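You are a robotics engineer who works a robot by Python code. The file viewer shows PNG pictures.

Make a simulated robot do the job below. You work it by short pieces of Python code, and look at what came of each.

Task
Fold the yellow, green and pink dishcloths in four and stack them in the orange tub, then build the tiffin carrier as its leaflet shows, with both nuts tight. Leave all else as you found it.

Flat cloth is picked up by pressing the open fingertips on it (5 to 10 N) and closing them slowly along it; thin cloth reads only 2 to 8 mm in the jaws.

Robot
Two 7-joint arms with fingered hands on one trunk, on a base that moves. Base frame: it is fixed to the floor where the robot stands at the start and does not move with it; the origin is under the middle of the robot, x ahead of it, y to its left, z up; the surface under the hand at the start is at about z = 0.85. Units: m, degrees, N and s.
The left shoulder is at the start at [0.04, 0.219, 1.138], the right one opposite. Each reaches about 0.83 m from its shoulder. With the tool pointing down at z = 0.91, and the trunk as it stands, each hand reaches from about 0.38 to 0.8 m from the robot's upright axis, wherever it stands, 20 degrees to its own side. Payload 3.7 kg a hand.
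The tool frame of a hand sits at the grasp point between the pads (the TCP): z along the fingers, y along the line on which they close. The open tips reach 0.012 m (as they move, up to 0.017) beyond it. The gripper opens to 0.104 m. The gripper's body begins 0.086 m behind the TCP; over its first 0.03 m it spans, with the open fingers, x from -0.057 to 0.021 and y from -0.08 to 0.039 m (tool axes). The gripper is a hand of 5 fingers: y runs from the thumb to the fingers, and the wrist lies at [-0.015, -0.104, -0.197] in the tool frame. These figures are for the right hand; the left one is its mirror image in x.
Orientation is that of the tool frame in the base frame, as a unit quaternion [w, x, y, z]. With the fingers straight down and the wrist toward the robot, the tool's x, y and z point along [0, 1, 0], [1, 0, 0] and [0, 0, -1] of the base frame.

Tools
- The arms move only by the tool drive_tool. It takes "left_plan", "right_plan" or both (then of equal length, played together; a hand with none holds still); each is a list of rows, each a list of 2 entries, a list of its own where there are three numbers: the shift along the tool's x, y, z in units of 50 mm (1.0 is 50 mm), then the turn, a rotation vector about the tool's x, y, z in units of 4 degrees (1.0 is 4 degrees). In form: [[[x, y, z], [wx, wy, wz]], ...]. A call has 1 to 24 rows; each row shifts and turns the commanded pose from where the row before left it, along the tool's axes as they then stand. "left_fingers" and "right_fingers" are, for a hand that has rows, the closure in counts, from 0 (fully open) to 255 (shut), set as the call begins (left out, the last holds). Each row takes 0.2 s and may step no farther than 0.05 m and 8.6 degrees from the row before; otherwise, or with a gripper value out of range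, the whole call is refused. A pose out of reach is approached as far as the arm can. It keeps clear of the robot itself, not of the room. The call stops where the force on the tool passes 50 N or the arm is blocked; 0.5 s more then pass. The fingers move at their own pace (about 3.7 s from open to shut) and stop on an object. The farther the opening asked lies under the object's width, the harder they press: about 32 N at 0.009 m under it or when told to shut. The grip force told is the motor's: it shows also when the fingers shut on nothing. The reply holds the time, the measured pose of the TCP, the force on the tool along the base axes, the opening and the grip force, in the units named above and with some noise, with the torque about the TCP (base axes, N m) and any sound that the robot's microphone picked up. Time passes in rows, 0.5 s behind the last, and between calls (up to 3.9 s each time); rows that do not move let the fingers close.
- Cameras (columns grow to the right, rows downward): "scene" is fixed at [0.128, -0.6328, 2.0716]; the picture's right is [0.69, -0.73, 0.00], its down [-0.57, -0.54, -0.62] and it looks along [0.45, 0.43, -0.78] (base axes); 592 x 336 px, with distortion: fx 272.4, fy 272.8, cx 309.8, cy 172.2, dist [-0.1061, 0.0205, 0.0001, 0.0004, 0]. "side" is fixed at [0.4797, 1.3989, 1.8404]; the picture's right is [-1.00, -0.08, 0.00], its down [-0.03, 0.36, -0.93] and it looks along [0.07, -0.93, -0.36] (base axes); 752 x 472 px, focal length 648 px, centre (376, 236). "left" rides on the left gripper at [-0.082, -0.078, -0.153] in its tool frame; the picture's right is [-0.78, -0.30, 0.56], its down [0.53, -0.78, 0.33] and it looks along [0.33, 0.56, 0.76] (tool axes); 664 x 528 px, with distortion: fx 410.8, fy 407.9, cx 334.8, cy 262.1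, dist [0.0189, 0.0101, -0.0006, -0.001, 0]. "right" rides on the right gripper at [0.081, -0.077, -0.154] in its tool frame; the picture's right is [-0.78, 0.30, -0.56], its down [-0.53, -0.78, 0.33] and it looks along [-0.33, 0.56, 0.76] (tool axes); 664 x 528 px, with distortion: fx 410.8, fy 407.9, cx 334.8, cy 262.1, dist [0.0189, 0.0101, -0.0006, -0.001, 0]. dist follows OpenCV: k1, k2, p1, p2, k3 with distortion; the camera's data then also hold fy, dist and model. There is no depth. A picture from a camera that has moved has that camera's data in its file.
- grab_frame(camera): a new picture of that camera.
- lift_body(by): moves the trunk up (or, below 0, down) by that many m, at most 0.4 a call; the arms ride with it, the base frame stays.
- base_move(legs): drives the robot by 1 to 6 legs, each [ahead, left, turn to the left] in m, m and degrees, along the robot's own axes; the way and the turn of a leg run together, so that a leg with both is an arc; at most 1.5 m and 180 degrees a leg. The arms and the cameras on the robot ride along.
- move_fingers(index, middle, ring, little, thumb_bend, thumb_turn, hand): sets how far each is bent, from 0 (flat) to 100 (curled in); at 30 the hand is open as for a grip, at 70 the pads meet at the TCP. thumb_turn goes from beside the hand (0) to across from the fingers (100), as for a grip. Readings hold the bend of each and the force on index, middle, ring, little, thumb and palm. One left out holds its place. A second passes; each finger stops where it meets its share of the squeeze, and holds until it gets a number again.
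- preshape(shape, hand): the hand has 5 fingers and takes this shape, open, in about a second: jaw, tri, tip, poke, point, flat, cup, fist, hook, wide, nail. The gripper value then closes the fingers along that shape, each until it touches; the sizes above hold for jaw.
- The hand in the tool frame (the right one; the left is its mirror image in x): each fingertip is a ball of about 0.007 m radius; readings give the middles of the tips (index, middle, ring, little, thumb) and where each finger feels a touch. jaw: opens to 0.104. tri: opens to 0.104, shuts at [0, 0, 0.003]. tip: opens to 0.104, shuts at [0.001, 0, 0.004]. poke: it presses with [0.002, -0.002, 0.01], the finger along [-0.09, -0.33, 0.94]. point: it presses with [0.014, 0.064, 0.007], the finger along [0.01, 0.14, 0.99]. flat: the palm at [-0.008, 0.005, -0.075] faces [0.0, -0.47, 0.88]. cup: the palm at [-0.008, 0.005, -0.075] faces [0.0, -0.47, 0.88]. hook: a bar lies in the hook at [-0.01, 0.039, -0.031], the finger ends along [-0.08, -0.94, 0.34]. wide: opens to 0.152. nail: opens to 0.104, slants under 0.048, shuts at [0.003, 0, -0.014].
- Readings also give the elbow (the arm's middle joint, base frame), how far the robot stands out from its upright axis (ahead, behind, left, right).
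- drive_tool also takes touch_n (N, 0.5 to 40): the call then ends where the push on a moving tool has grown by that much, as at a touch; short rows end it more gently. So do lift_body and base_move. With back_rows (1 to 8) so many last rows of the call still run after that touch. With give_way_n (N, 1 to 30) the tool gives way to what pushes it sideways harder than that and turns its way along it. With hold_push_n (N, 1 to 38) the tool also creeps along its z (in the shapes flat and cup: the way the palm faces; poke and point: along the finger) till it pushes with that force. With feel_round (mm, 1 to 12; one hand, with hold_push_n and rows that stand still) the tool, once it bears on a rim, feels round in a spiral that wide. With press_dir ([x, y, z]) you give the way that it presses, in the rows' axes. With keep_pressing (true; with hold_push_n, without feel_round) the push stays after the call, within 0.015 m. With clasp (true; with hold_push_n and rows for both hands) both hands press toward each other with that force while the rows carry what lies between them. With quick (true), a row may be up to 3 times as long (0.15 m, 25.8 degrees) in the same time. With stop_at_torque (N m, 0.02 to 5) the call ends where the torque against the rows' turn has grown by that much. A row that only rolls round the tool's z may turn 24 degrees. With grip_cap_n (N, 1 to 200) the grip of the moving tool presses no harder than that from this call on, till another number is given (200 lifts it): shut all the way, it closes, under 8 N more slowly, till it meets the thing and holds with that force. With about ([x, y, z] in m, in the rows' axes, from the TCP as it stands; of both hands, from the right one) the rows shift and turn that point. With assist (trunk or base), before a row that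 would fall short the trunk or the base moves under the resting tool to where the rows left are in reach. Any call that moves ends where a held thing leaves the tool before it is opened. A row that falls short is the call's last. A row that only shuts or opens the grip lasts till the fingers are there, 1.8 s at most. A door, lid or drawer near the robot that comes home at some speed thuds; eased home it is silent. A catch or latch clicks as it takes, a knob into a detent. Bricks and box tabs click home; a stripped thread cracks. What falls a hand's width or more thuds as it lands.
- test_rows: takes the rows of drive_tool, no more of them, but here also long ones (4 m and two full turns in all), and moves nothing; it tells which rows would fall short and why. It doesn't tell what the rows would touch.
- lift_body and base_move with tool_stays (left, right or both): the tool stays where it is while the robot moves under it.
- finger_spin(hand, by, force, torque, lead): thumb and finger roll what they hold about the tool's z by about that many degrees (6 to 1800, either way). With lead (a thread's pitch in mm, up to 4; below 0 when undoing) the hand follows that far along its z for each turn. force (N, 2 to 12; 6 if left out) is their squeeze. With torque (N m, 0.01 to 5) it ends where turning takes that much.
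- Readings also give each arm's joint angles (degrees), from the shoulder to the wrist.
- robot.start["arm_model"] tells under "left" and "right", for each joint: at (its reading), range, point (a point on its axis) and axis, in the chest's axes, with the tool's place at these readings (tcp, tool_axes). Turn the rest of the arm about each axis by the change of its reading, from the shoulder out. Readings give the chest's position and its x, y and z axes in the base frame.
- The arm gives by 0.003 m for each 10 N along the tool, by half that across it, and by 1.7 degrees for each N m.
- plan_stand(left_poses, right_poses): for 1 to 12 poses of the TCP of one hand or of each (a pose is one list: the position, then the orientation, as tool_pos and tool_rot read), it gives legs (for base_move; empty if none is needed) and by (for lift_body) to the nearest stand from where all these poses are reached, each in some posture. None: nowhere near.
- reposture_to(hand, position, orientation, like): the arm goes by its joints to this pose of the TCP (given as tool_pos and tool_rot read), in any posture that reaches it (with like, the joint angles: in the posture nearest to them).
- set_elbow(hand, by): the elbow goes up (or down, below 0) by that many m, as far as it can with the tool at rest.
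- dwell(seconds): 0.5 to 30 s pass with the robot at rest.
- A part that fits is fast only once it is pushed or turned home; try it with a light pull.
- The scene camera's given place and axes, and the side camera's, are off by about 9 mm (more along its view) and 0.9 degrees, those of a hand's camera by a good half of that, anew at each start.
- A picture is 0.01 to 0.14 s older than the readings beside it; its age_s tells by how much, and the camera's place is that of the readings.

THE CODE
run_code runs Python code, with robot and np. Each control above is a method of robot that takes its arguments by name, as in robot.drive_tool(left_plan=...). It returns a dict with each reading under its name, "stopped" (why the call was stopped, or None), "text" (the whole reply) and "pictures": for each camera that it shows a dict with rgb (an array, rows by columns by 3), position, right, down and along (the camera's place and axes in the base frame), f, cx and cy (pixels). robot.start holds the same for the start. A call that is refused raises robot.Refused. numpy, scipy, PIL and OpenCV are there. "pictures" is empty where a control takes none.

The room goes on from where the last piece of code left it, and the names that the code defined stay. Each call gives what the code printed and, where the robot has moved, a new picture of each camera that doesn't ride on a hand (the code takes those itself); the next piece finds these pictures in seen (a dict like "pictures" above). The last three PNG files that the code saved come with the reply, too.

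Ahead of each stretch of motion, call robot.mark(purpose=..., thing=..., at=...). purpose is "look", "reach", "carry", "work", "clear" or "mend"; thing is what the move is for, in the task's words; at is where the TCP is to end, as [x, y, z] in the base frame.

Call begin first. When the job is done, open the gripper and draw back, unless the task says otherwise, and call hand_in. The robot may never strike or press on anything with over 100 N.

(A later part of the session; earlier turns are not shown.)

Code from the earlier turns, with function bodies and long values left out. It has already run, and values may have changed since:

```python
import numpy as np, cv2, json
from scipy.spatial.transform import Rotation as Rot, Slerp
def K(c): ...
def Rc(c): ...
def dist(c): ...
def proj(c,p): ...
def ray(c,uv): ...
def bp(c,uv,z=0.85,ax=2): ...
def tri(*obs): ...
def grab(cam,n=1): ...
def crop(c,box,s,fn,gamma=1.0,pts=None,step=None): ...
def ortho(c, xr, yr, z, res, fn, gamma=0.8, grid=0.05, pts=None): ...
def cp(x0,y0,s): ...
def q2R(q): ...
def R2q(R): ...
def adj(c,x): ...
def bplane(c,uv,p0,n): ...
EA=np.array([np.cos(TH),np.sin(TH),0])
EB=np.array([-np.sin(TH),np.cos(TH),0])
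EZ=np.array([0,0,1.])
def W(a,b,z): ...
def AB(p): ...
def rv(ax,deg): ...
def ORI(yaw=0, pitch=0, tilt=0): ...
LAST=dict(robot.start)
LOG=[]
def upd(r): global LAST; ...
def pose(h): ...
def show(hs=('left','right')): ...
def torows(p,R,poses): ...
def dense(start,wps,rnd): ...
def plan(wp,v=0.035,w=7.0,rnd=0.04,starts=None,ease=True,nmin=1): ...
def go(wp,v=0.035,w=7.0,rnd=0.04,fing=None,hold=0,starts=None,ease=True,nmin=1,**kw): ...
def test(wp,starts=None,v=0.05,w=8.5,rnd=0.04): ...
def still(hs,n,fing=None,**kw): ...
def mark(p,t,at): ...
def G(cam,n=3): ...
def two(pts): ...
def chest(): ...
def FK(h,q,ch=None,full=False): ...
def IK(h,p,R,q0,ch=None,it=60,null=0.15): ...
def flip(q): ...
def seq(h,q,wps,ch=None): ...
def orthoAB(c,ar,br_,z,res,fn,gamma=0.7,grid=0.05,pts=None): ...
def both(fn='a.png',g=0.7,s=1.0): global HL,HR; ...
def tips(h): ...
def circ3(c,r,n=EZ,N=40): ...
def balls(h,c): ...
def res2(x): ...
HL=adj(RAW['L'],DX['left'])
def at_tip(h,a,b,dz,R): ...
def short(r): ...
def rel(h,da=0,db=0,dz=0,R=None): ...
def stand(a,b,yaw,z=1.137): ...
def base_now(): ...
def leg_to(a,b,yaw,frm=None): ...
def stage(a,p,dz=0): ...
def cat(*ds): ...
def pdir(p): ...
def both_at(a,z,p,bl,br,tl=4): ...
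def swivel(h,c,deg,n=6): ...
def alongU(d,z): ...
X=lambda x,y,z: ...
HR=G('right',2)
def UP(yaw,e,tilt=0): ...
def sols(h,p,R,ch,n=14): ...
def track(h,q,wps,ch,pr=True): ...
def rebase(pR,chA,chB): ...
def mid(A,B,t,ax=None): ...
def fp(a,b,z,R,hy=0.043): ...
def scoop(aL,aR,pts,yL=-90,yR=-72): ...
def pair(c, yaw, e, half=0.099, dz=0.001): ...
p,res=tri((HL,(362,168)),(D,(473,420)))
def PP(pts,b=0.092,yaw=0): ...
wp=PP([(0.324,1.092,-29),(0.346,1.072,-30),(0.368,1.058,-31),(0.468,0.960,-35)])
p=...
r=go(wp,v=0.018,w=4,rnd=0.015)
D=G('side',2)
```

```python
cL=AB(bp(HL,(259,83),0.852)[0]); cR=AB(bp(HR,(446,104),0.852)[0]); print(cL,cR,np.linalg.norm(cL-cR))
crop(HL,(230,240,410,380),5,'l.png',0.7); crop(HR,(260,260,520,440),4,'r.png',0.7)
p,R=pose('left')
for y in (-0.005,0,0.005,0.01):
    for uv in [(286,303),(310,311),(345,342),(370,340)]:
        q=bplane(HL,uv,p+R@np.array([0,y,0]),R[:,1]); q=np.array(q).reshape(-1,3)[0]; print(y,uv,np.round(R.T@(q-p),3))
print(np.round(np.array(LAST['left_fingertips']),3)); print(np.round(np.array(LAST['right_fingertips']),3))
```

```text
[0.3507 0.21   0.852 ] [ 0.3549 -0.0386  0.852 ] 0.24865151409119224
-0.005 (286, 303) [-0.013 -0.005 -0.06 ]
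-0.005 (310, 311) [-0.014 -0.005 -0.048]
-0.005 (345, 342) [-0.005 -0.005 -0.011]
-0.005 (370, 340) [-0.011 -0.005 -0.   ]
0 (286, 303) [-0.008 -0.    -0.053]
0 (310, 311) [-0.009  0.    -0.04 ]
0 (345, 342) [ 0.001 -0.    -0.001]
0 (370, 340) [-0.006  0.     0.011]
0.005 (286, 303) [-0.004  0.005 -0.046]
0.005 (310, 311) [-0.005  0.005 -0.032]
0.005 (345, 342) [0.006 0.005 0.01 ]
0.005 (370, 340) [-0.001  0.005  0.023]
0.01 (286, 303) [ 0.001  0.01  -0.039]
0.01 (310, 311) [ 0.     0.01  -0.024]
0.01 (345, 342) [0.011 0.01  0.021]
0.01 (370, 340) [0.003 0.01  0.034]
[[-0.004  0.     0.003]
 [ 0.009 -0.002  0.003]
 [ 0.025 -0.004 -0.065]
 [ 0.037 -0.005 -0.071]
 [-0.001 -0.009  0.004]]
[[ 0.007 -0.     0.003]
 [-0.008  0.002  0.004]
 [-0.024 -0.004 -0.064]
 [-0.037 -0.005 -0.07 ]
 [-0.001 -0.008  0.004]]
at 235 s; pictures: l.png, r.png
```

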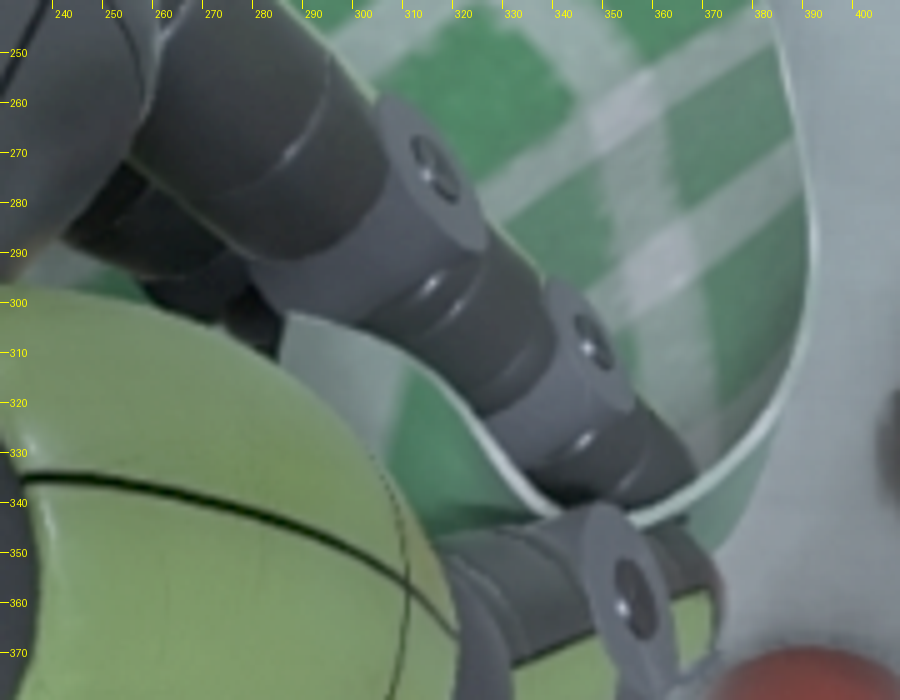

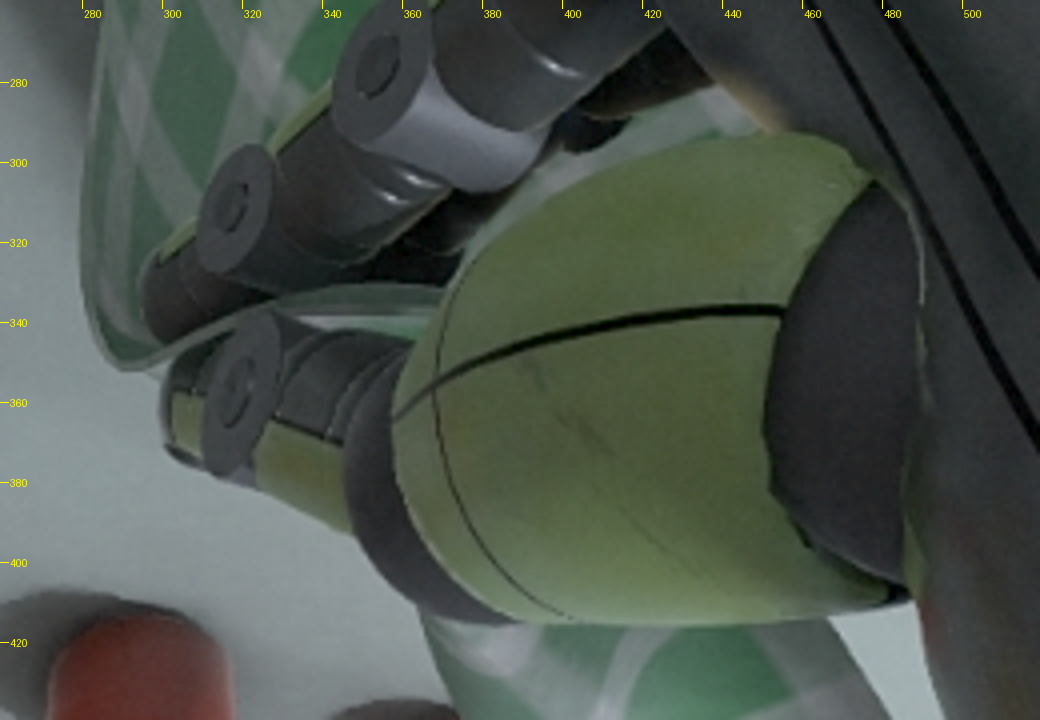

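```python
print(AB(bp(D,(460.3,443),0.852)[0]),AB(bp(D,(468,383.5),0.852)[0]))
wp=cat(pair((0.481,0.089,0.945),0,-36,0.102),pair((0.452,0.087,0.912),0,-39,0.106),pair((0.40,0.086,0.882),0,-42,0.108))
r=go(wp,v=0.016,w=4,rnd=0.012,hold=2); print(short(r)); show()
both('a.png'); D=G('side',2); crop(D,(380,300,520,470),5.5,'d.png',0.8)
```

```text
[0.3474 0.2134 0.852 ] [ 0.3564 -0.0327  0.852 ]
[]
t 237.1 stopped: None base [-0.128, 0.0637, -11.1] chest z 1.2251
  left xyz [0.4257 0.1271 0.8824] abz [0.3996 0.1942 0.8824] F [-1.1, -2.3, 0.3] T [-0.01, -0.11, -0.04] open 0.0 grip 15.7 ff [0.1, 0.1, 0.0, 0.1, 0.1, 0.1] 
     q [81.1, 35.9, -102.3, 96.4, 69.5, -69.1, -112.1] elbow [0.246, 0.3879, 1.18]
  right xyz [ 0.3911 -0.0869  0.8817] abz [ 0.4    -0.0226  0.8817] F [0.6, 2.7, 0.0] T [-0.07, 0.01, 0.01] open 0.0 grip 16.6 ff [0.0, 0.0, 0.0, 0.0, 0.1, 0.0] 
     q [84.8, 20.3, -107.5, 88.2, 76.1, -63.8, -126.5] elbow [0.1479, -0.3069, 1.192]
at 237 s; pictures: scene, side, a.png, d.png
```

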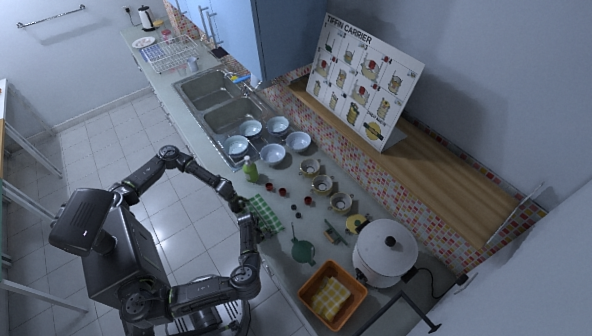

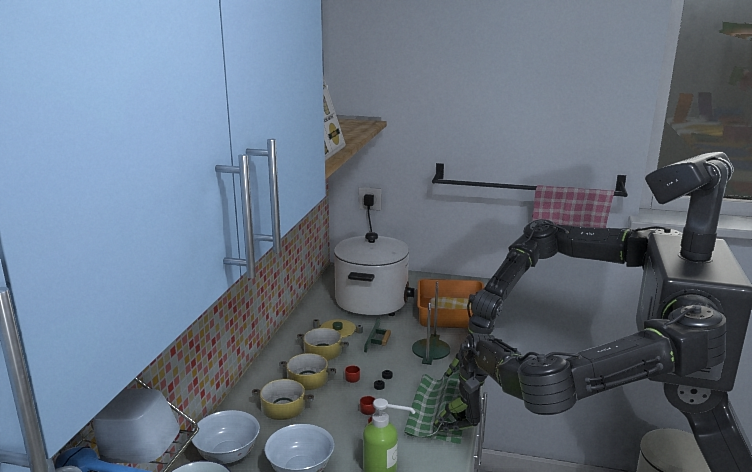

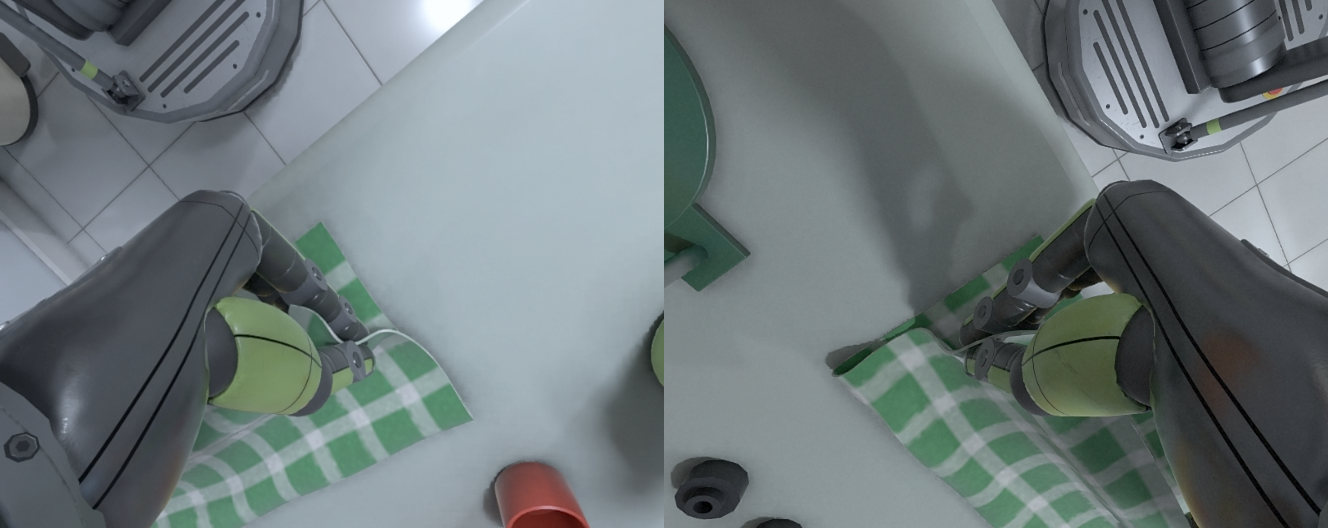

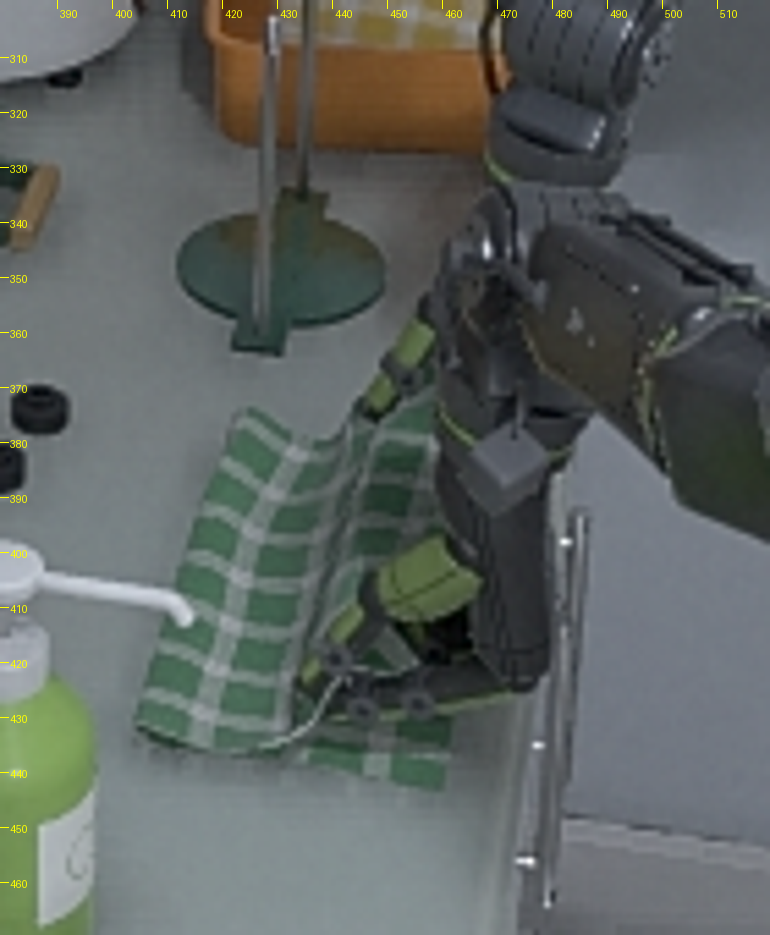

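```python
print('bottom',AB(bp(HL,(321,221),0.852)[0]),AB(bp(HR,(373,234),0.852)[0]))
print('fold',AB(bp(HL,(472,419),0.86)[0]),AB(bp(HR,(172,374),0.86)[0]))
for uvl,uvd in [((472,419),(404.5,431.5)),((310,311),(444,420.5)),((380,331),(434,432)),((286,303),(455,422)),((420,345),(427,435))]:
    p,res=tri((HL,uvl),(D,uvd)); print(uvl,AB(p),res)
crop(HL,(230,200,500,440),3.5,'l.png',0.7); crop(HR,(150,200,480,440),3.2,'r.png',0.7)
```

```text
bottom [0.351  0.2106 0.852 ] [ 0.3561 -0.0398  0.852 ]
fold [0.4841 0.2106 0.86  ] [ 0.4772 -0.0423  0.86  ]
(472, 419) [0.4809 0.2123 0.8607] [0.0023 0.0023]
(310, 311) [0.3841 0.1889 0.8858] [0.007 0.007]
(380, 331) [0.4115 0.2029 0.8634] [0.0006 0.0006]
(286, 303) [0.366  0.1864 0.8882] [0.0012 0.0012]
(420, 345) [0.4271 0.2156 0.8631] [0.0023 0.0023]
at 237 s; pictures: l.png, r.png
```

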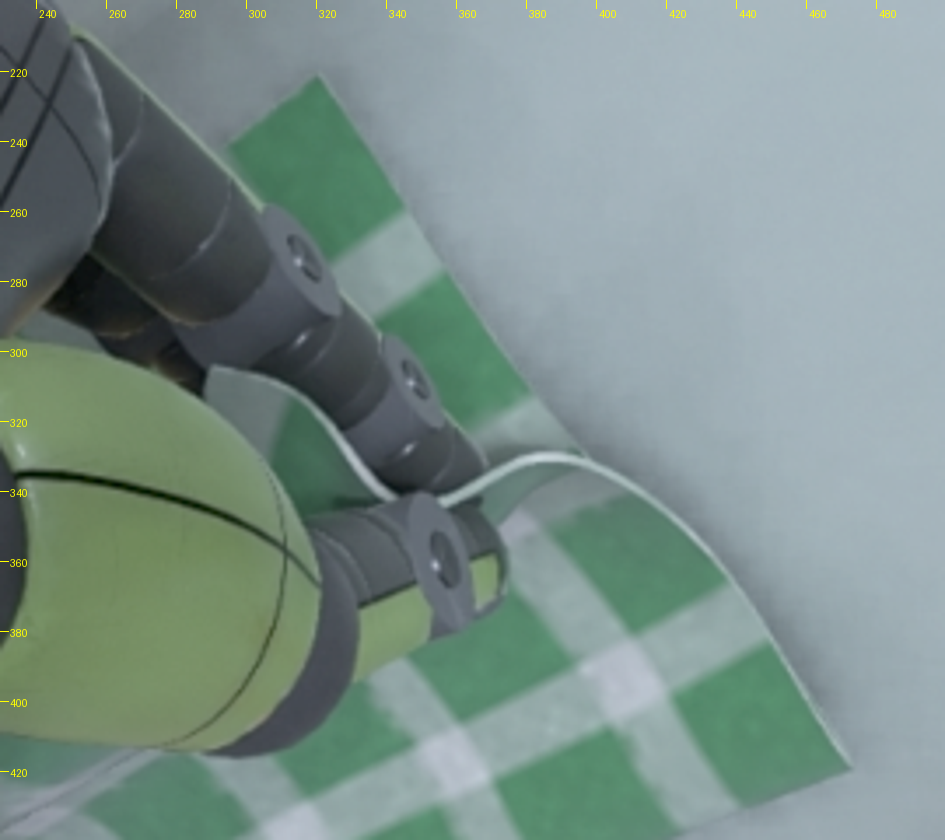

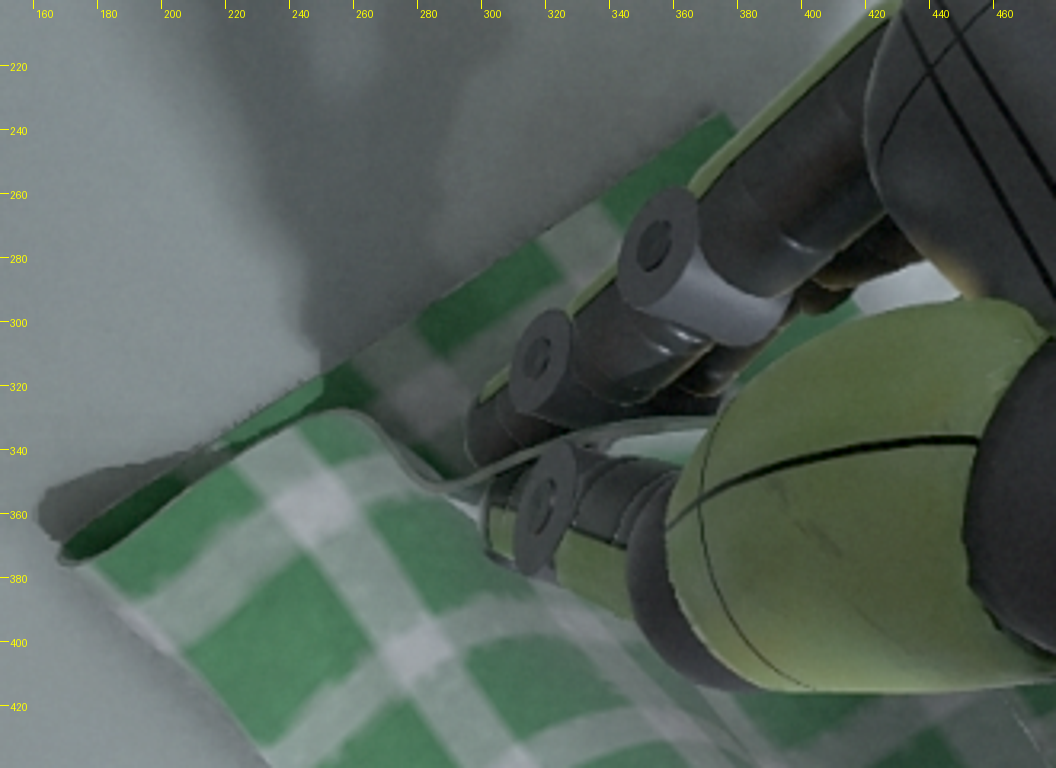

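```python
mark('clear','green dishcloth',W(0.315,-0.024,0.895))
r=still(['left','right'],2,fing={'left':212,'right':212})
wp=cat(pair((0.36,0.086,0.882),0,-44,0.109),pair((0.315,0.086,0.893),0,-44,0.112))
r=go(wp,v=0.016,w=4,rnd=0.012); print(short(r)); show()
both('a.png'); D=G('side',2); crop(D,(380,300,520,470),5.5,'d.png',0.8)
def ypr(R):
    z=R[:,2]; y=R[:,1]; M=np.array([EA,EB,EZ]); return np.round(M@y,2),np.round(M@z,2)
for l in LOG:
    if 140<l['clock']<200:
        R=q2R(l['right_tool_rot']); print(l['clock'],AB(np.array(l['right_tool_pos'])),*ypr(R),l['right_opening'],np.round(l['right_joint angles']),l['right_ft_force'])
```

```text
[]
t 240.4 stopped: None base [-0.128, 0.0637, -11.1] chest z 1.2243
  left xyz [0.3433 0.1445 0.894 ] abz [0.3154 0.1981 0.894 ] F [-0.6, -0.2, -0.1] T [0.05, -0.1, 0.02] open 0.0175 grip 0.0 ff [0.0, 0.0, 0.1, 0.1, 0.0, 0.0] 
     q [82.8, 42.5, -104.6, 115.1, 67.4, -73.0, -100.6] elbow [0.2322, 0.421, 1.189]
  right xyz [ 0.3067 -0.0766  0.8927] abz [ 0.315  -0.026   0.8927] F [0.0, 0.6, 0.1] T [-0.12, 0.02, -0.01] open 0.0173 grip 0.0 ff [0.1, 0.0, 0.1, 0.0, 0.1, 0.1] 
     q [87.0, 25.5, -109.4, 108.1, 71.4, -67.5, -112.1] elbow [0.1351, -0.332, 1.2029]
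140.7 [0.374  0.1572 0.8652] [-0.  1.  0.] [ 0.  0. -1.] 0.0524 [ 71.   3. -70.  63.  86. -66. -39.] [0.4, 0.1, 0.1]
142.4 [0.3737 0.1571 0.8597] [0. 1. 0.] [ 0.  0. -1.] 0.0526 [ 70.   2. -70.  62.  86. -66. -39.] [0.1, 0.2, 4.8]
145.5 [0.439  0.1196 0.86  ] [0.7  0.71 0.  ] [ 0.  0. -1.] 0.0534 [ 71.   7. -73.  69.  58. -59.  14.] [-1.0, 1.1, 5.6]
149.0 [ 0.271  -0.0391  0.8544] [0.32 0.34 0.88] [ 0.62  0.63 -0.47] 0.0532 [ -8.  39. -27. 115. -11.  15.  41.] [0.0, 0.0, -0.1]
152.0 [ 0.3048 -0.0054  0.8467] [0.21 0.21 0.95] [ 0.66  0.68 -0.3 ] 0.0623 [ -3.  26. -28. 101. -12.  29.  36.] [-0.2, 0.4, 0.1]
153.7 [ 0.3034 -0.0064  0.8841] [0.2  0.21 0.96] [ 0.66  0.69 -0.29] 0.0325 [ -2.  28. -28. 108. -11.  23.  37.] [-0.2, 0.1, 0.0]
154.7 [0.3144 0.0049 0.8853] [0.2  0.21 0.96] [ 0.66  0.69 -0.3 ] 0.0325 [  1.  27. -30. 106. -12.  21.  38.] [-0.1, 0.2, 0.0]
156.9 [0.3145 0.0052 0.8761] [0.2  0.21 0.96] [ 0.66  0.69 -0.29] 0.0 [  0.  26. -29. 104. -12.  24.  37.] [-0.1, 0.0, 0.1]
160.6 [0.3856 0.0592 1.1345] [0.84 0.48 0.26] [ 0.23  0.13 -0.97] 0.0 [ 94.  22. -64. 101.  61. -80.  46.] [0.0, 0.5, -0.3]
168.2 [ 0.4051 -0.4364  1.1363] [0.98 0.16 0.08] [ 0.08  0.01 -1.  ] 0.0 [ 91.  65. -51.  72.  80. -86.  -5.] [0.3, 0.2, 0.0]
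173.8 [ 0.4934 -0.4108  1.0353] [ 0.98 -0.    0.21] [ 0.21  0.   -0.98] 0.0 [ 78.  60. -56.  73.  69. -62.  10.] [0.0, 0.1, -0.3]
177.4 [ 0.4354 -0.4296  0.9081] [0.94 0.31 0.1 ] [ 0.1   0.03 -0.99] 0.0 [ 60.  67. -54.  72.  92. -54. -22.] [0.3, 0.3, -0.1]
179.2 [ 0.4138 -0.4349  0.8833] [0.95 0.32 0.  ] [ 0.  0. -1.] 0.0 [ 59.  67. -56.  72.  90. -57. -21.] [0.2, 0.1, -0.1]
180.9 [ 0.414  -0.4347  0.8834] [0.95 0.32 0.  ] [ 0.  0. -1.] 0.0243 [ 59.  67. -56.  72.  90. -57. -21.] [0.0, 0.2, 0.0]
183.3 [ 0.4008 -0.4106  1.0406] [0.98 0.17 0.  ] [ 0.  0. -1.] 0.0241 [ 78.  69. -54.  82.  82. -77.   0.] [0.0, 0.1, 0.0]
185.1 [ 0.4009 -0.4107  1.1275] [0.98 0.18 0.  ] [ 0.  0. -1.] 0.0241 [ 78.  69. -54.  83.  82. -77.   0.] [0.0, 0.1, 0.1]
185.9 [ 0.4006 -0.4108  1.1284] [0.98 0.18 0.  ] [ 0.  0. -1.] 0.0241 [ 78.  69. -54.  83.  82. -77.   0.] [0.3, 0.4, -0.1]
186.8 [ 0.4006 -0.4108  1.1284] [0.98 0.17 0.  ] [ 0.  0. -1.] 0.0978 [ 78.  69. -54.  83.  82. -77.   0.] [0.2, 0.3, 0.0]
191.2 [ 0.3812 -0.1076  1.2099] [0.12 0.99 0.02] [ 0.85 -0.09 -0.52] 0.0743 [ 81.  56. -57. 124.  63. -57. -32.] [-0.2, 0.3, -0.2]
194.3 [0.3767 0.1019 1.1779] [ 0.2  -0.02 -0.98] [ 0.97 -0.1   0.21] 0.0743 [ 105.   -3.  -99.  103.   42. -101.  -70.] [0.3, 0.3, 0.1]
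197.6 [ 0.267  -0.4874  1.1782] [ 0.07 -0.19 -0.98] [ 0.36 -0.91  0.21] 0.0743 [ 105.   -3.  -99.  103.   42. -101.  -70.] [0.1, 0.0, 0.0]
at 240 s; pictures: scene, side, a.png, d.png
```

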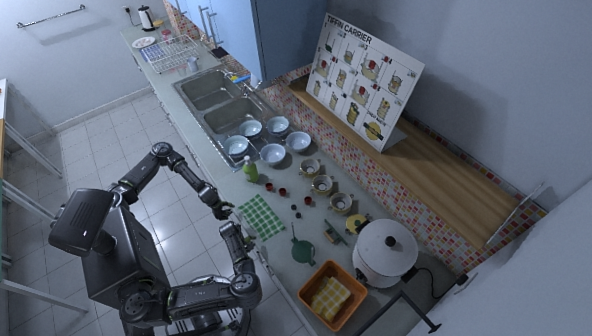

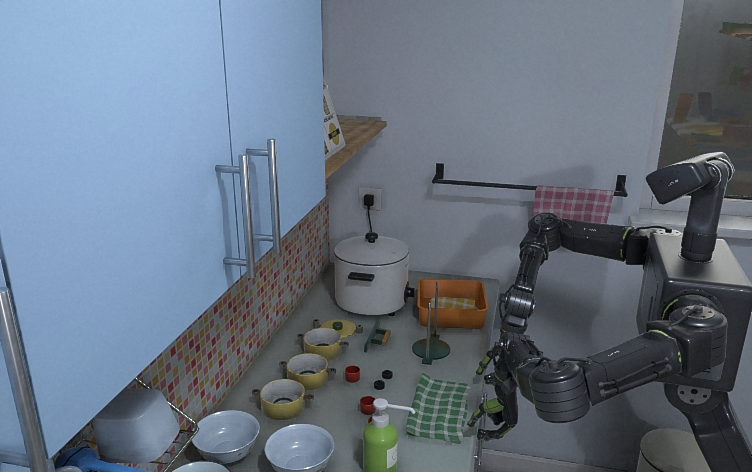

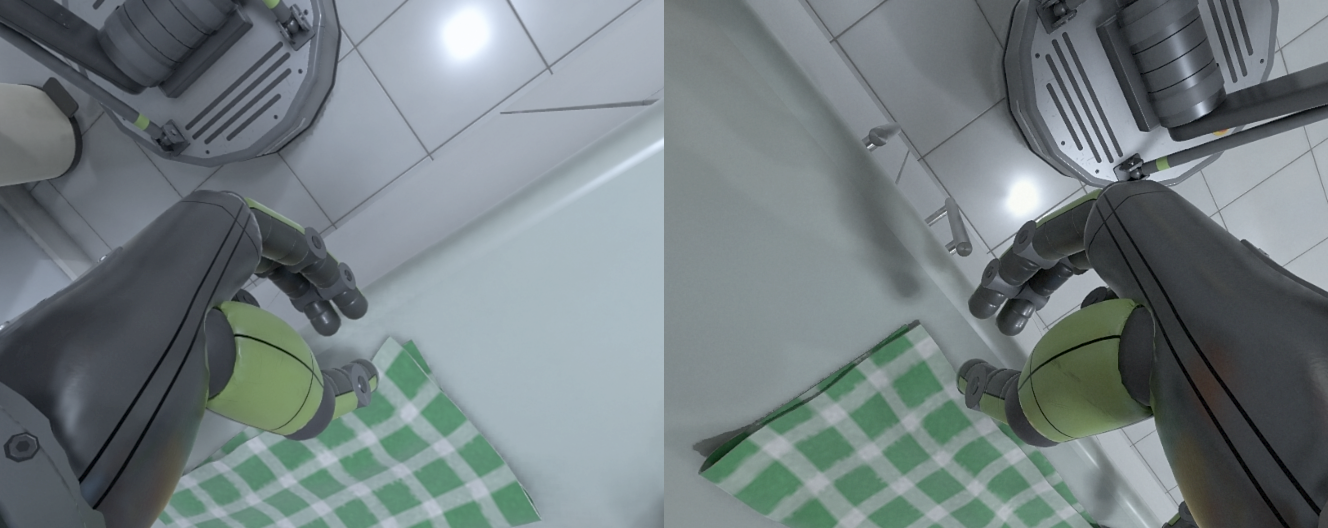

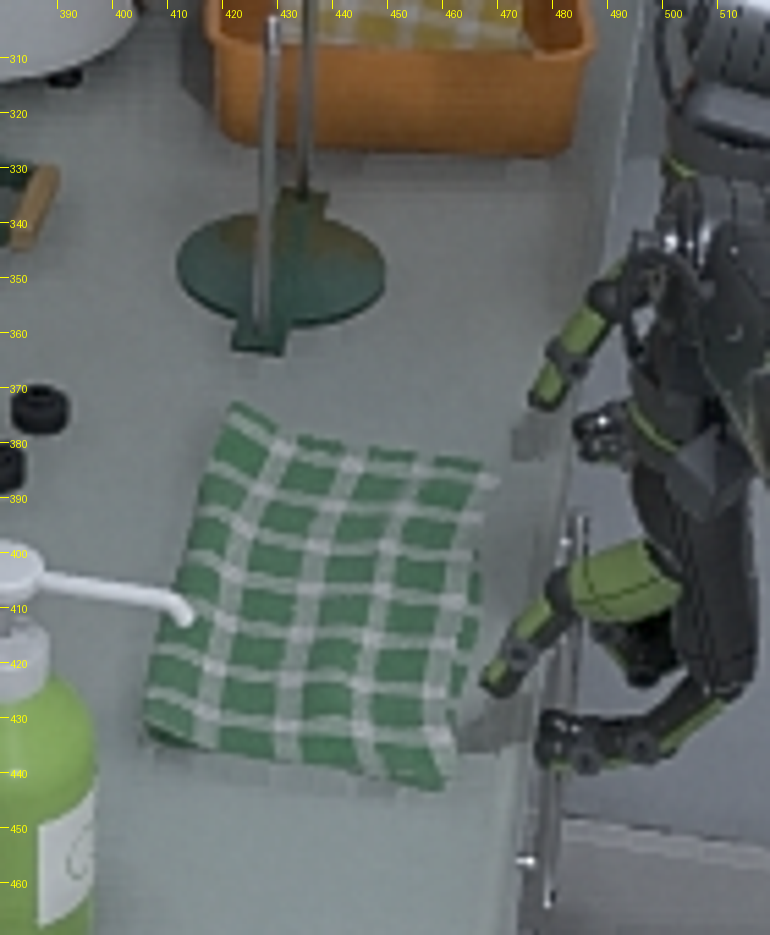

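```python
ch=chest()
for uv in [(391,336),(411,340),(540,519)]: print(AB(bp(HL,uv,0.855)[0]))
for uv in [(253,323),(36,472)]: print(AB(bp(HR,uv,0.857)[0]))
Rm=ORI(8,38)@rv([0,0,1],-115)
wpS=dict(right=[(W(0.325,0.0,0.935),Rot.from_matrix(UP(14,-46)).as_matrix()@rv([0,0,1],18)),(W(0.385,0.09,0.935),ORI(3,14)@rv([0,0,1],-98)),(W(0.416,0.125,0.895),ORI(90,0)),(W(0.416,0.125,0.866),ORI(90,0))],
         left=[(W(0.30,0.24,0.96),UP(0,-40)),(W(0.31,0.32,1.08),UP(0,-25)),(W(0.325,0.35,1.14),UP(0,-15)),(W(0.33,0.355,1.16),UP(0,-12))])
print(ypr(ORI(0,0)@rv([0,0,1],-90)),ypr(ORI(90,0)),ypr(wpS['right'][0][1]),ypr(pose('right')[1]))
for h in wpS: track(h,np.array(LAST[h+'_joint angles']),wpS[h],ch)
test(wpS)
for l in LOG:
    if 190<l['clock']<212:
        for h in ('left','right'):
            R=q2R(l[h+'_tool_rot']); print(l['clock'],h,AB(np.array(l[h+'_tool_pos'])),*ypr(R),l[h+'_opening'],np.round(l[h+'_joint angles']))
```

```text
[0.3405 0.2027 0.855 ]
[0.3484 0.2105 0.855 ]
[0.4888 0.206  0.855 ]
[ 0.348  -0.0384  0.857 ]
[ 0.4891 -0.0388  0.857 ]
(array([0., 1., 0.]), array([ 0.,  0., -1.])) (array([0., 1., 0.]), array([ 0.,  0., -1.])) (array([-0.74,  0.13, -0.66]), array([ 0.67,  0.17, -0.72])) (array([-0.66, -0.22, -0.72]), array([ 0.69,  0.23, -0.69]))
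  right [ 0.32 -0.    0.94] [  86.   26. -100.  105.   81.  -66. -102.] err 0.000 step 4 elb [ 0.19 -0.31  1.2 ] wr [ 0.27 -0.03  1.15]
  right [0.38 0.09 0.94] [ 75.  15. -84.  75.  94. -55. -54.] err 0.000 step 6 elb [ 0.2  -0.25  1.15] wr [ 0.37 -0.01  1.13]
  right [0.42 0.12 0.9 ] [ 72.  -1. -81.  42. 102. -61. -59.] err 0.000 step 13 elb [ 0.2  -0.16  1.13] wr [0.43 0.02 1.09]
  right [0.42 0.12 0.87] [ 70.  -4. -80.  37. 102. -60. -63.] err 0.000 step 5 elb [ 0.2  -0.15  1.12] wr [0.43 0.02 1.06]
  left [0.3  0.24 0.96] [  90.   53. -102.  126.   70.  -77. -102.] err 0.000 step 6 elb [0.12 0.5  1.22] wr [0.22 0.23 1.17]
  left [0.31 0.32 1.08] [ 101.   74.  -94.  135.   71.  -80. -115.] err 0.000 step 5 elb [0.03 0.56 1.24] wr [0.18 0.31 1.26]
  left [0.32 0.35 1.14] [ 105.   80.  -90.  135.   70.  -78. -121.] err 0.000 step 3 elb [-0.01  0.57  1.24] wr [0.16 0.34 1.29]
  left [0.33 0.36 1.16] [ 106.   81.  -88.  135.   70.  -78. -122.] err 0.000 step 2 elb [-0.01  0.57  1.24] wr [0.16 0.34 1.3 ]
every row is in reach
left fingertips at the last pose, as now bent (base frame): [[0.384, 0.306, 1.143], [0.382, 0.288, 1.143], [0.327, 0.282, 1.178], [0.318, 0.271, 1.181], [0.389, 0.296, 1.176]]
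right fingertips at the last pose, as now bent (base frame): [[0.425, 0.073, 0.861], [0.441, 0.07, 0.861], [0.454, 0.045, 0.921], [0.465, 0.042, 0.927], [0.428, 0.039, 0.862]]
191.2 left [0.4048 0.3083 1.1923] [-0.22 -0.97  0.03] [ 0.87 -0.21 -0.44] 0.073 [  61.   73.  -42.  103.  121.  -48. -107.]
191.2 right [ 0.3812 -0.1076  1.2099] [0.12 0.99 0.02] [ 0.85 -0.09 -0.52] 0.0743 [ 81.  56. -57. 124.  63. -57. -32.]
194.3 left [0.4673 0.2937 1.177 ] [ 0.18 -0.09 -0.98] [ 0.88 -0.43  0.2 ] 0.073 [  62.   67.  -53.  111.   65.  -42. -160.]
194.3 right [0.3767 0.1019 1.1779] [ 0.2  -0.02 -0.98] [ 0.97 -0.1   0.21] 0.0743 [ 105.   -3.  -99.  103.   42. -101.  -70.]
197.6 left [ 0.479  -0.4797  1.1772] [ 0.01 -0.2  -0.98] [ 0.03 -0.98  0.2 ] 0.073 [  62.   67.  -53.  111.   65.  -42. -160.]
197.6 right [ 0.267  -0.4874  1.1782] [ 0.07 -0.19 -0.98] [ 0.36 -0.91  0.21] 0.0743 [ 105.   -3.  -99.  103.   42. -101.  -70.]
205.5 left [ 0.4951 -0.6008  1.1487] [-0.   -0.53 -0.85] [-0.   -0.85  0.53] 0.073 [  65.   48.  -67.   82.   43.   -7. -150.]
205.5 right [ 0.2988 -0.5978  1.1442] [ 0.17 -0.5  -0.85] [ 0.26 -0.81  0.53] 0.0743 [ 80.  -1. -95.  81.  -5. -92. -83.]
207.5 left [ 0.4966 -0.5554  1.1602] [-0.   -0.49 -0.87] [ 0.   -0.87  0.49] 0.073 [  64.   56.  -66.   93.   44.  -12. -148.]
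207.5 right [ 0.2999 -0.5527  1.1574] [ 0.15 -0.46 -0.88] [ 0.27 -0.83  0.48] 0.0743 [  78.   -4.  -90.   87.   -4. -100.  -89.]
at 240 s; pictures: scene, side
```

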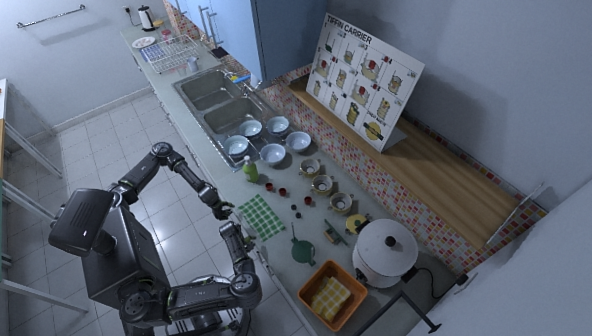

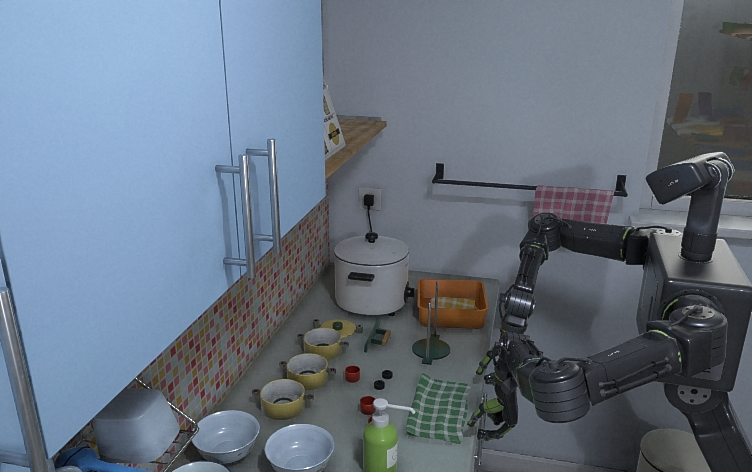

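```python
print([ (l['clock'],l['chest position'][2]) for l in LOG if 140<l['clock']<192])
wpS['right'][2]=(W(0.416,0.125,0.895),ORI(88,0)); wpS['right'][3]=(W(0.416,0.125,0.866),ORI(88,0))
q=track('right',np.array(LAST['right_joint angles']),wpS['right'],ch,False)
q=track('right',q,[(W(0.406,0.096,0.86),ORI(43,0)),(W(0.37,0.06,0.93),ORI(44,10)),(W(0.28,-0.03,0.91),ORI(46,45)),(W(0.271,-0.039,0.854),ORI(46,62)),(W(0.305,-0.005,0.847),ORI(46,73)),(W(0.3145,0.005,0.876),ORI(46,73)),(W(0.37,0.04,1.15),ORI(30,15)),(W(0.36,-0.2,1.19),ORI(15,8)),(W(0.405,-0.436,1.14),ORI(9,4)),(W(0.49,-0.41,1.035),ORI(0,12)),(W(0.42,-0.43,0.9),ORI(18,0))],ch)
```

```text
[(140.7, 1.1368), (142.4, 1.1368), (145.5, 1.1367), (149.0, 1.1365), (152.0, 1.1365), (153.7, 1.1365), (154.7, 1.1365), (156.9, 1.1365), (160.6, 1.1366), (168.2, 1.1362), (173.8, 1.1371), (177.4, 1.137), (179.2, 1.137), (180.9, 1.137), (183.3, 1.137), (185.1, 1.2256), (185.9, 1.2256), (186.8, 1.2256), (191.2, 1.2247)]
  right [0.41 0.1  0.86] [ 72.  12. -94.  75.  57. -44.  29.] err 0.000 step 16 elb [ 0.19 -0.23  1.13] wr [0.34 0.01 1.06]
  right [0.37 0.06 0.93] [ 73.  28. -90. 100.  45. -45.  40.] err 0.000 step 10 elb [ 0.17 -0.32  1.14] wr [ 0.28 -0.05  1.11]
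  right [ 0.28 -0.03  0.91] [ 13.  50. -50. 118. -23.  -6.  64.] err 0.000 step 20 elb [-0.05 -0.41  1.02] wr [ 0.14 -0.19  0.98]
  right [ 0.27 -0.04  0.85] [-10.  25. -22.  96. -30.  33.  49.] err 0.000 step 13 elb [-0.14 -0.3   0.94] wr [ 0.13 -0.21  0.85]
  right [ 0.3  -0.01  0.85] [ -3.  13. -20.  79. -28.  49.  40.] err 0.000 step 9 elb [-0.1  -0.24  0.91] wr [ 0.16 -0.17  0.8 ]
  right [0.31 0.01 0.88] [ -2.  14. -21.  84. -29.  43.  43.] err 0.000 step 6 elb [-0.1  -0.24  0.91] wr [ 0.17 -0.16  0.83]
  right [0.37 0.04 1.15] [ 88.  29. -71. 110.  56. -73.  50.] err 0.000 step 21 elb [ 0.18 -0.32  1.22] wr [ 0.25 -0.05  1.31]
  right [ 0.36 -0.2   1.19] [ 92.  60. -64. 112.  76. -79.  35.] err 0.000 step 5 elb [ 0.06 -0.45  1.24] wr [ 0.24 -0.25  1.37]
  right [ 0.4  -0.44  1.14] [ 86.  70. -64.  77.  87. -70.  -5.] err 0.000 step 7 elb [ 0.02 -0.47  1.23] wr [ 0.29 -0.47  1.33]
  right [ 0.49 -0.41  1.03] [ 74.  61. -69.  73.  72. -46.  12.] err 0.000 step 7 elb [ 0.05 -0.45  1.19] wr [ 0.35 -0.43  1.21]
  right [ 0.42 -0.43  0.9 ] [ 61.  62. -69.  64.  96. -46. -27.] err 0.000 step 10 elb [ 0.04 -0.45  1.15] wr [ 0.33 -0.48  1.1 ]
at 240 s; pictures: none, as the robot has not moved
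```

```python
wpS['left']=[(W(0.305,0.235,0.95),UP(0,-40)),(W(0.33,0.31,1.08),UP(-4,-22)),(W(0.355,0.335,1.14),UP(-8,-10)),(W(0.36,0.34,1.155),UP(-10,-6))]
mark('reach','green dishcloth',W(0.416,0.125,0.862))
r=go(wpS,v=0.035,w=8,rnd=0.03,fing={'right':125,'left':80}); print(short(r)); show()
both('a.png')
```

```text
[]
t 245.1 stopped: None base [-0.128, 0.0637, -11.1] chest z 1.2257
  left xyz [0.4103 0.2772 1.1551] abz [0.3601 0.3399 1.1551] F [-0.8, 0.5, 0.6] T [0.01, -0.04, -0.02] open 0.0714 grip 0.1 ff [0.0, 0.0, 0.0, 0.0, 0.1, 0.1] 
     q [101.2, 82.9, -89.2, 132.5, 65.7, -63.6, -132.2] elbow [0.0701, 0.5671, 1.2379]
  right xyz [0.4307 0.0566 0.8649] abz [0.4159 0.1255 0.8649] F [0.0, 0.1, 0.3] T [-0.04, -0.02, 0.01] open 0.0519 grip 0.1 ff [0.0, 0.0, 0.0, 0.0, 0.0, 0.0] 
     q [70.5, -2.1, -83.8, 40.0, 104.2, -56.8, -59.4] elbow [0.169, -0.1849, 1.123]
at 245 s; pictures: scene, side, a.png
```

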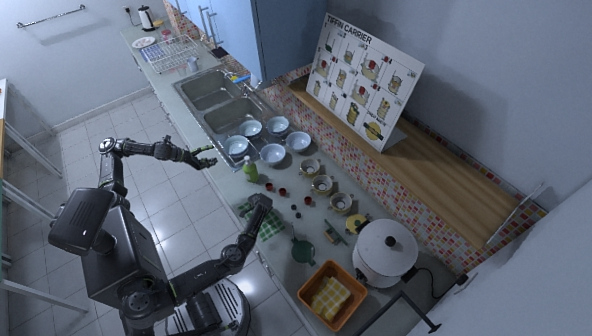

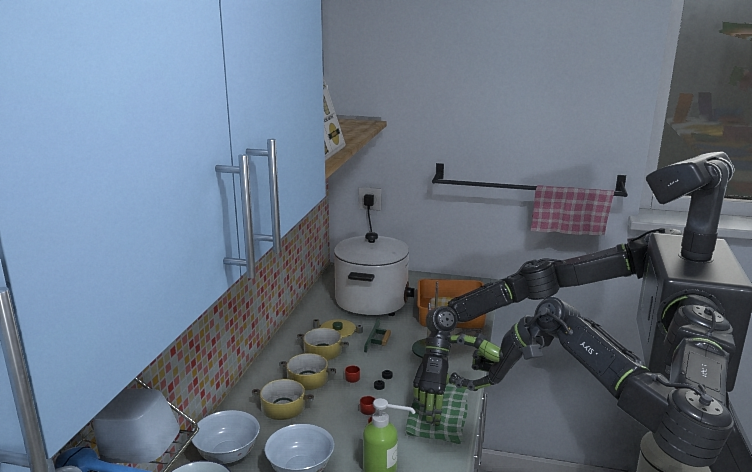

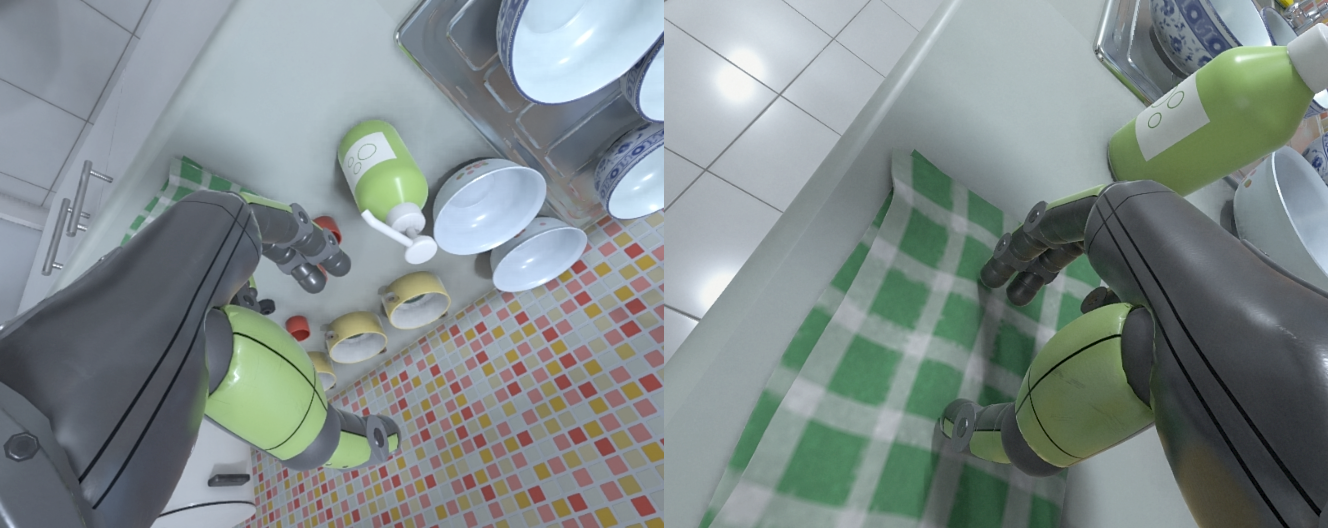

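```python
mark('work','green dishcloth (swing its end over the edge)',W(0.405,0.096,0.86))
r=go(dict(right=[rel('right',0,0,-0.004)]),hold=1,hold_push_n=6); show('right')
z=pose('right')[0][2]
r=go(dict(right=[(W(0.405,0.096,z),ORI(43,0))]),v=0.01,w=5,hold_push_n=6); print(short(r)); show('right')
both('a.png'); S=G('scene',3); D=G('side',3)
orthoAB(S,(0.2,0.62),(-0.15,0.3),0.853,0.0006,'s.png')
```

```text
t 246.0 stopped: None base [-0.128, 0.0637, -11.1] chest z 1.2256
  right xyz [0.4311 0.0571 0.86  ] abz [0.4162 0.126  0.86  ] F [-0.6, -0.5, 6.7] T [-0.2, 0.04, -0.01] open 0.0528 grip 0.1 ff [0.0, 0.0, 0.1, 0.1, 0.0, 0.0] 
     q [70.0, -2.9, -83.5, 38.4, 104.1, -56.8, -60.4] elbow [0.168, -0.1799, 1.1209]
[]
t 248.4 stopped: None base [-0.128, 0.0637, -11.1] chest z 1.2256
  right xyz [0.4155 0.0296 0.8601] abz [0.4053 0.0964 0.8601] F [1.1, 0.8, 7.0] T [-0.13, 0.12, 0.02] open 0.053 grip 0.0 ff [0.0, 0.1, 0.0, 0.0, 0.0, 0.0] 
     q [73.1, 12.2, -96.8, 75.4, 57.0, -42.2, 31.5] elbow [0.155, -0.263, 1.133]
at 249 s; pictures: scene, side, a.png, s.png
```

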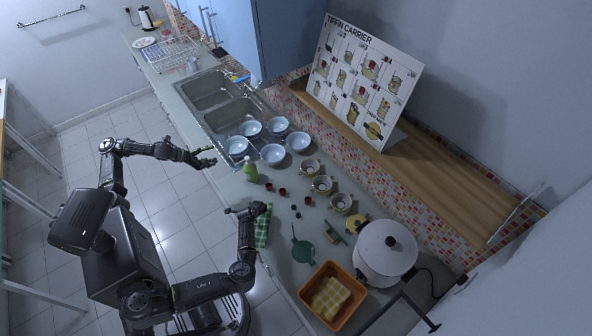

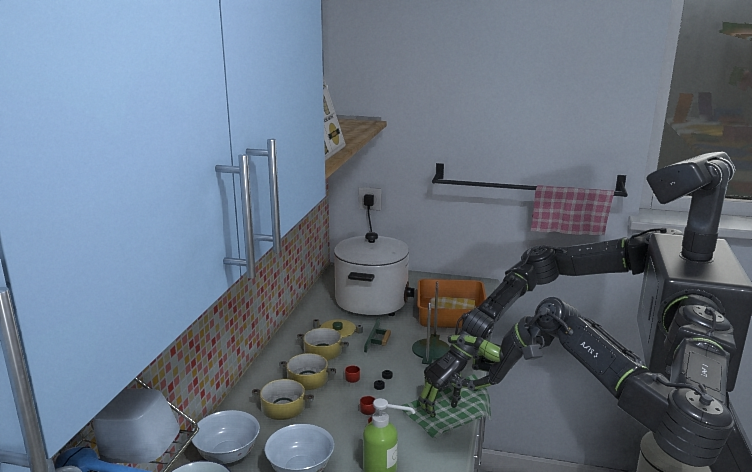

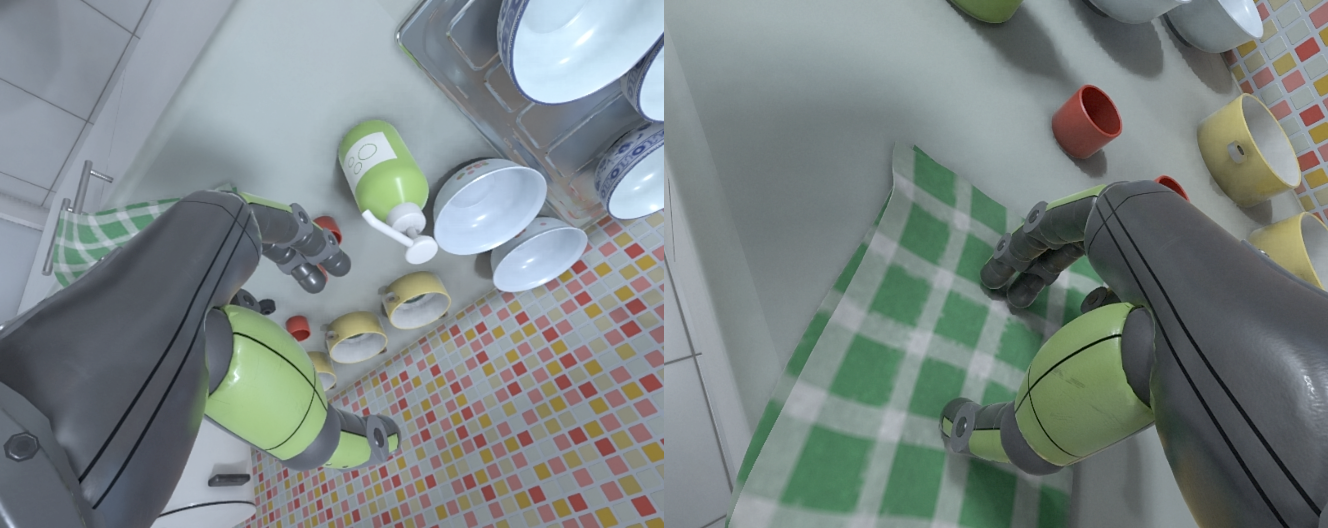

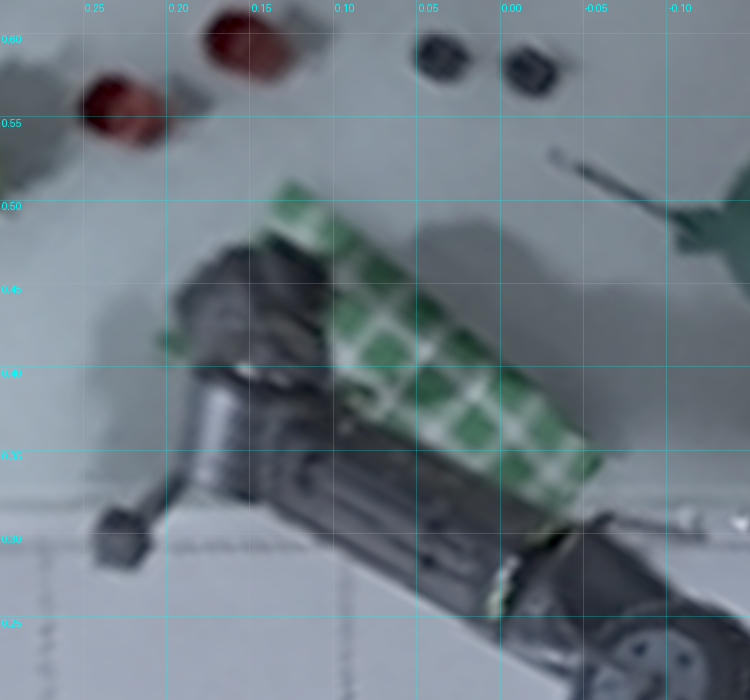

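```python
mark('reach','green dishcloth',W(0.268,-0.042,0.854))
wp=dict(right=[(W(0.402,0.093,0.89),ORI(43,2)),(W(0.30,-0.01,0.93),ORI(45,35)),(W(0.258,-0.052,0.895),ORI(46,56)),(W(0.267,-0.043,0.854),ORI(46,63))])
r=go(wp,v=0.03,w=7,rnd=0.025); print(short(r)); show('right')
both('a.png'); S=G('scene',3); D=G('side',3)
crop(D,(390,340,530,470),6,'d.png',0.8)
orthoAB(S,(0.2,0.62),(-0.15,0.3),0.853,0.0006,'s.png')
```

```text
[]
t 252.5 stopped: None base [-0.128, 0.0637, -11.1] chest z 1.2255
  right xyz [ 0.2552 -0.0872  0.8505] abz [ 0.2659 -0.0448  0.8505] F [-0.4, 0.4, 0.2] T [-0.04, 0.05, -0.1] open 0.0534 grip 0.0 ff [0.1, 0.0, 0.1, 0.1, 0.0, 0.0] 
     q [-11.7, 23.3, -18.3, 95.4, -34.0, 36.3, 51.3] elbow [-0.194, -0.268, 0.9338]
at 253 s; pictures: scene, side, a.png, d.png, s.png
```

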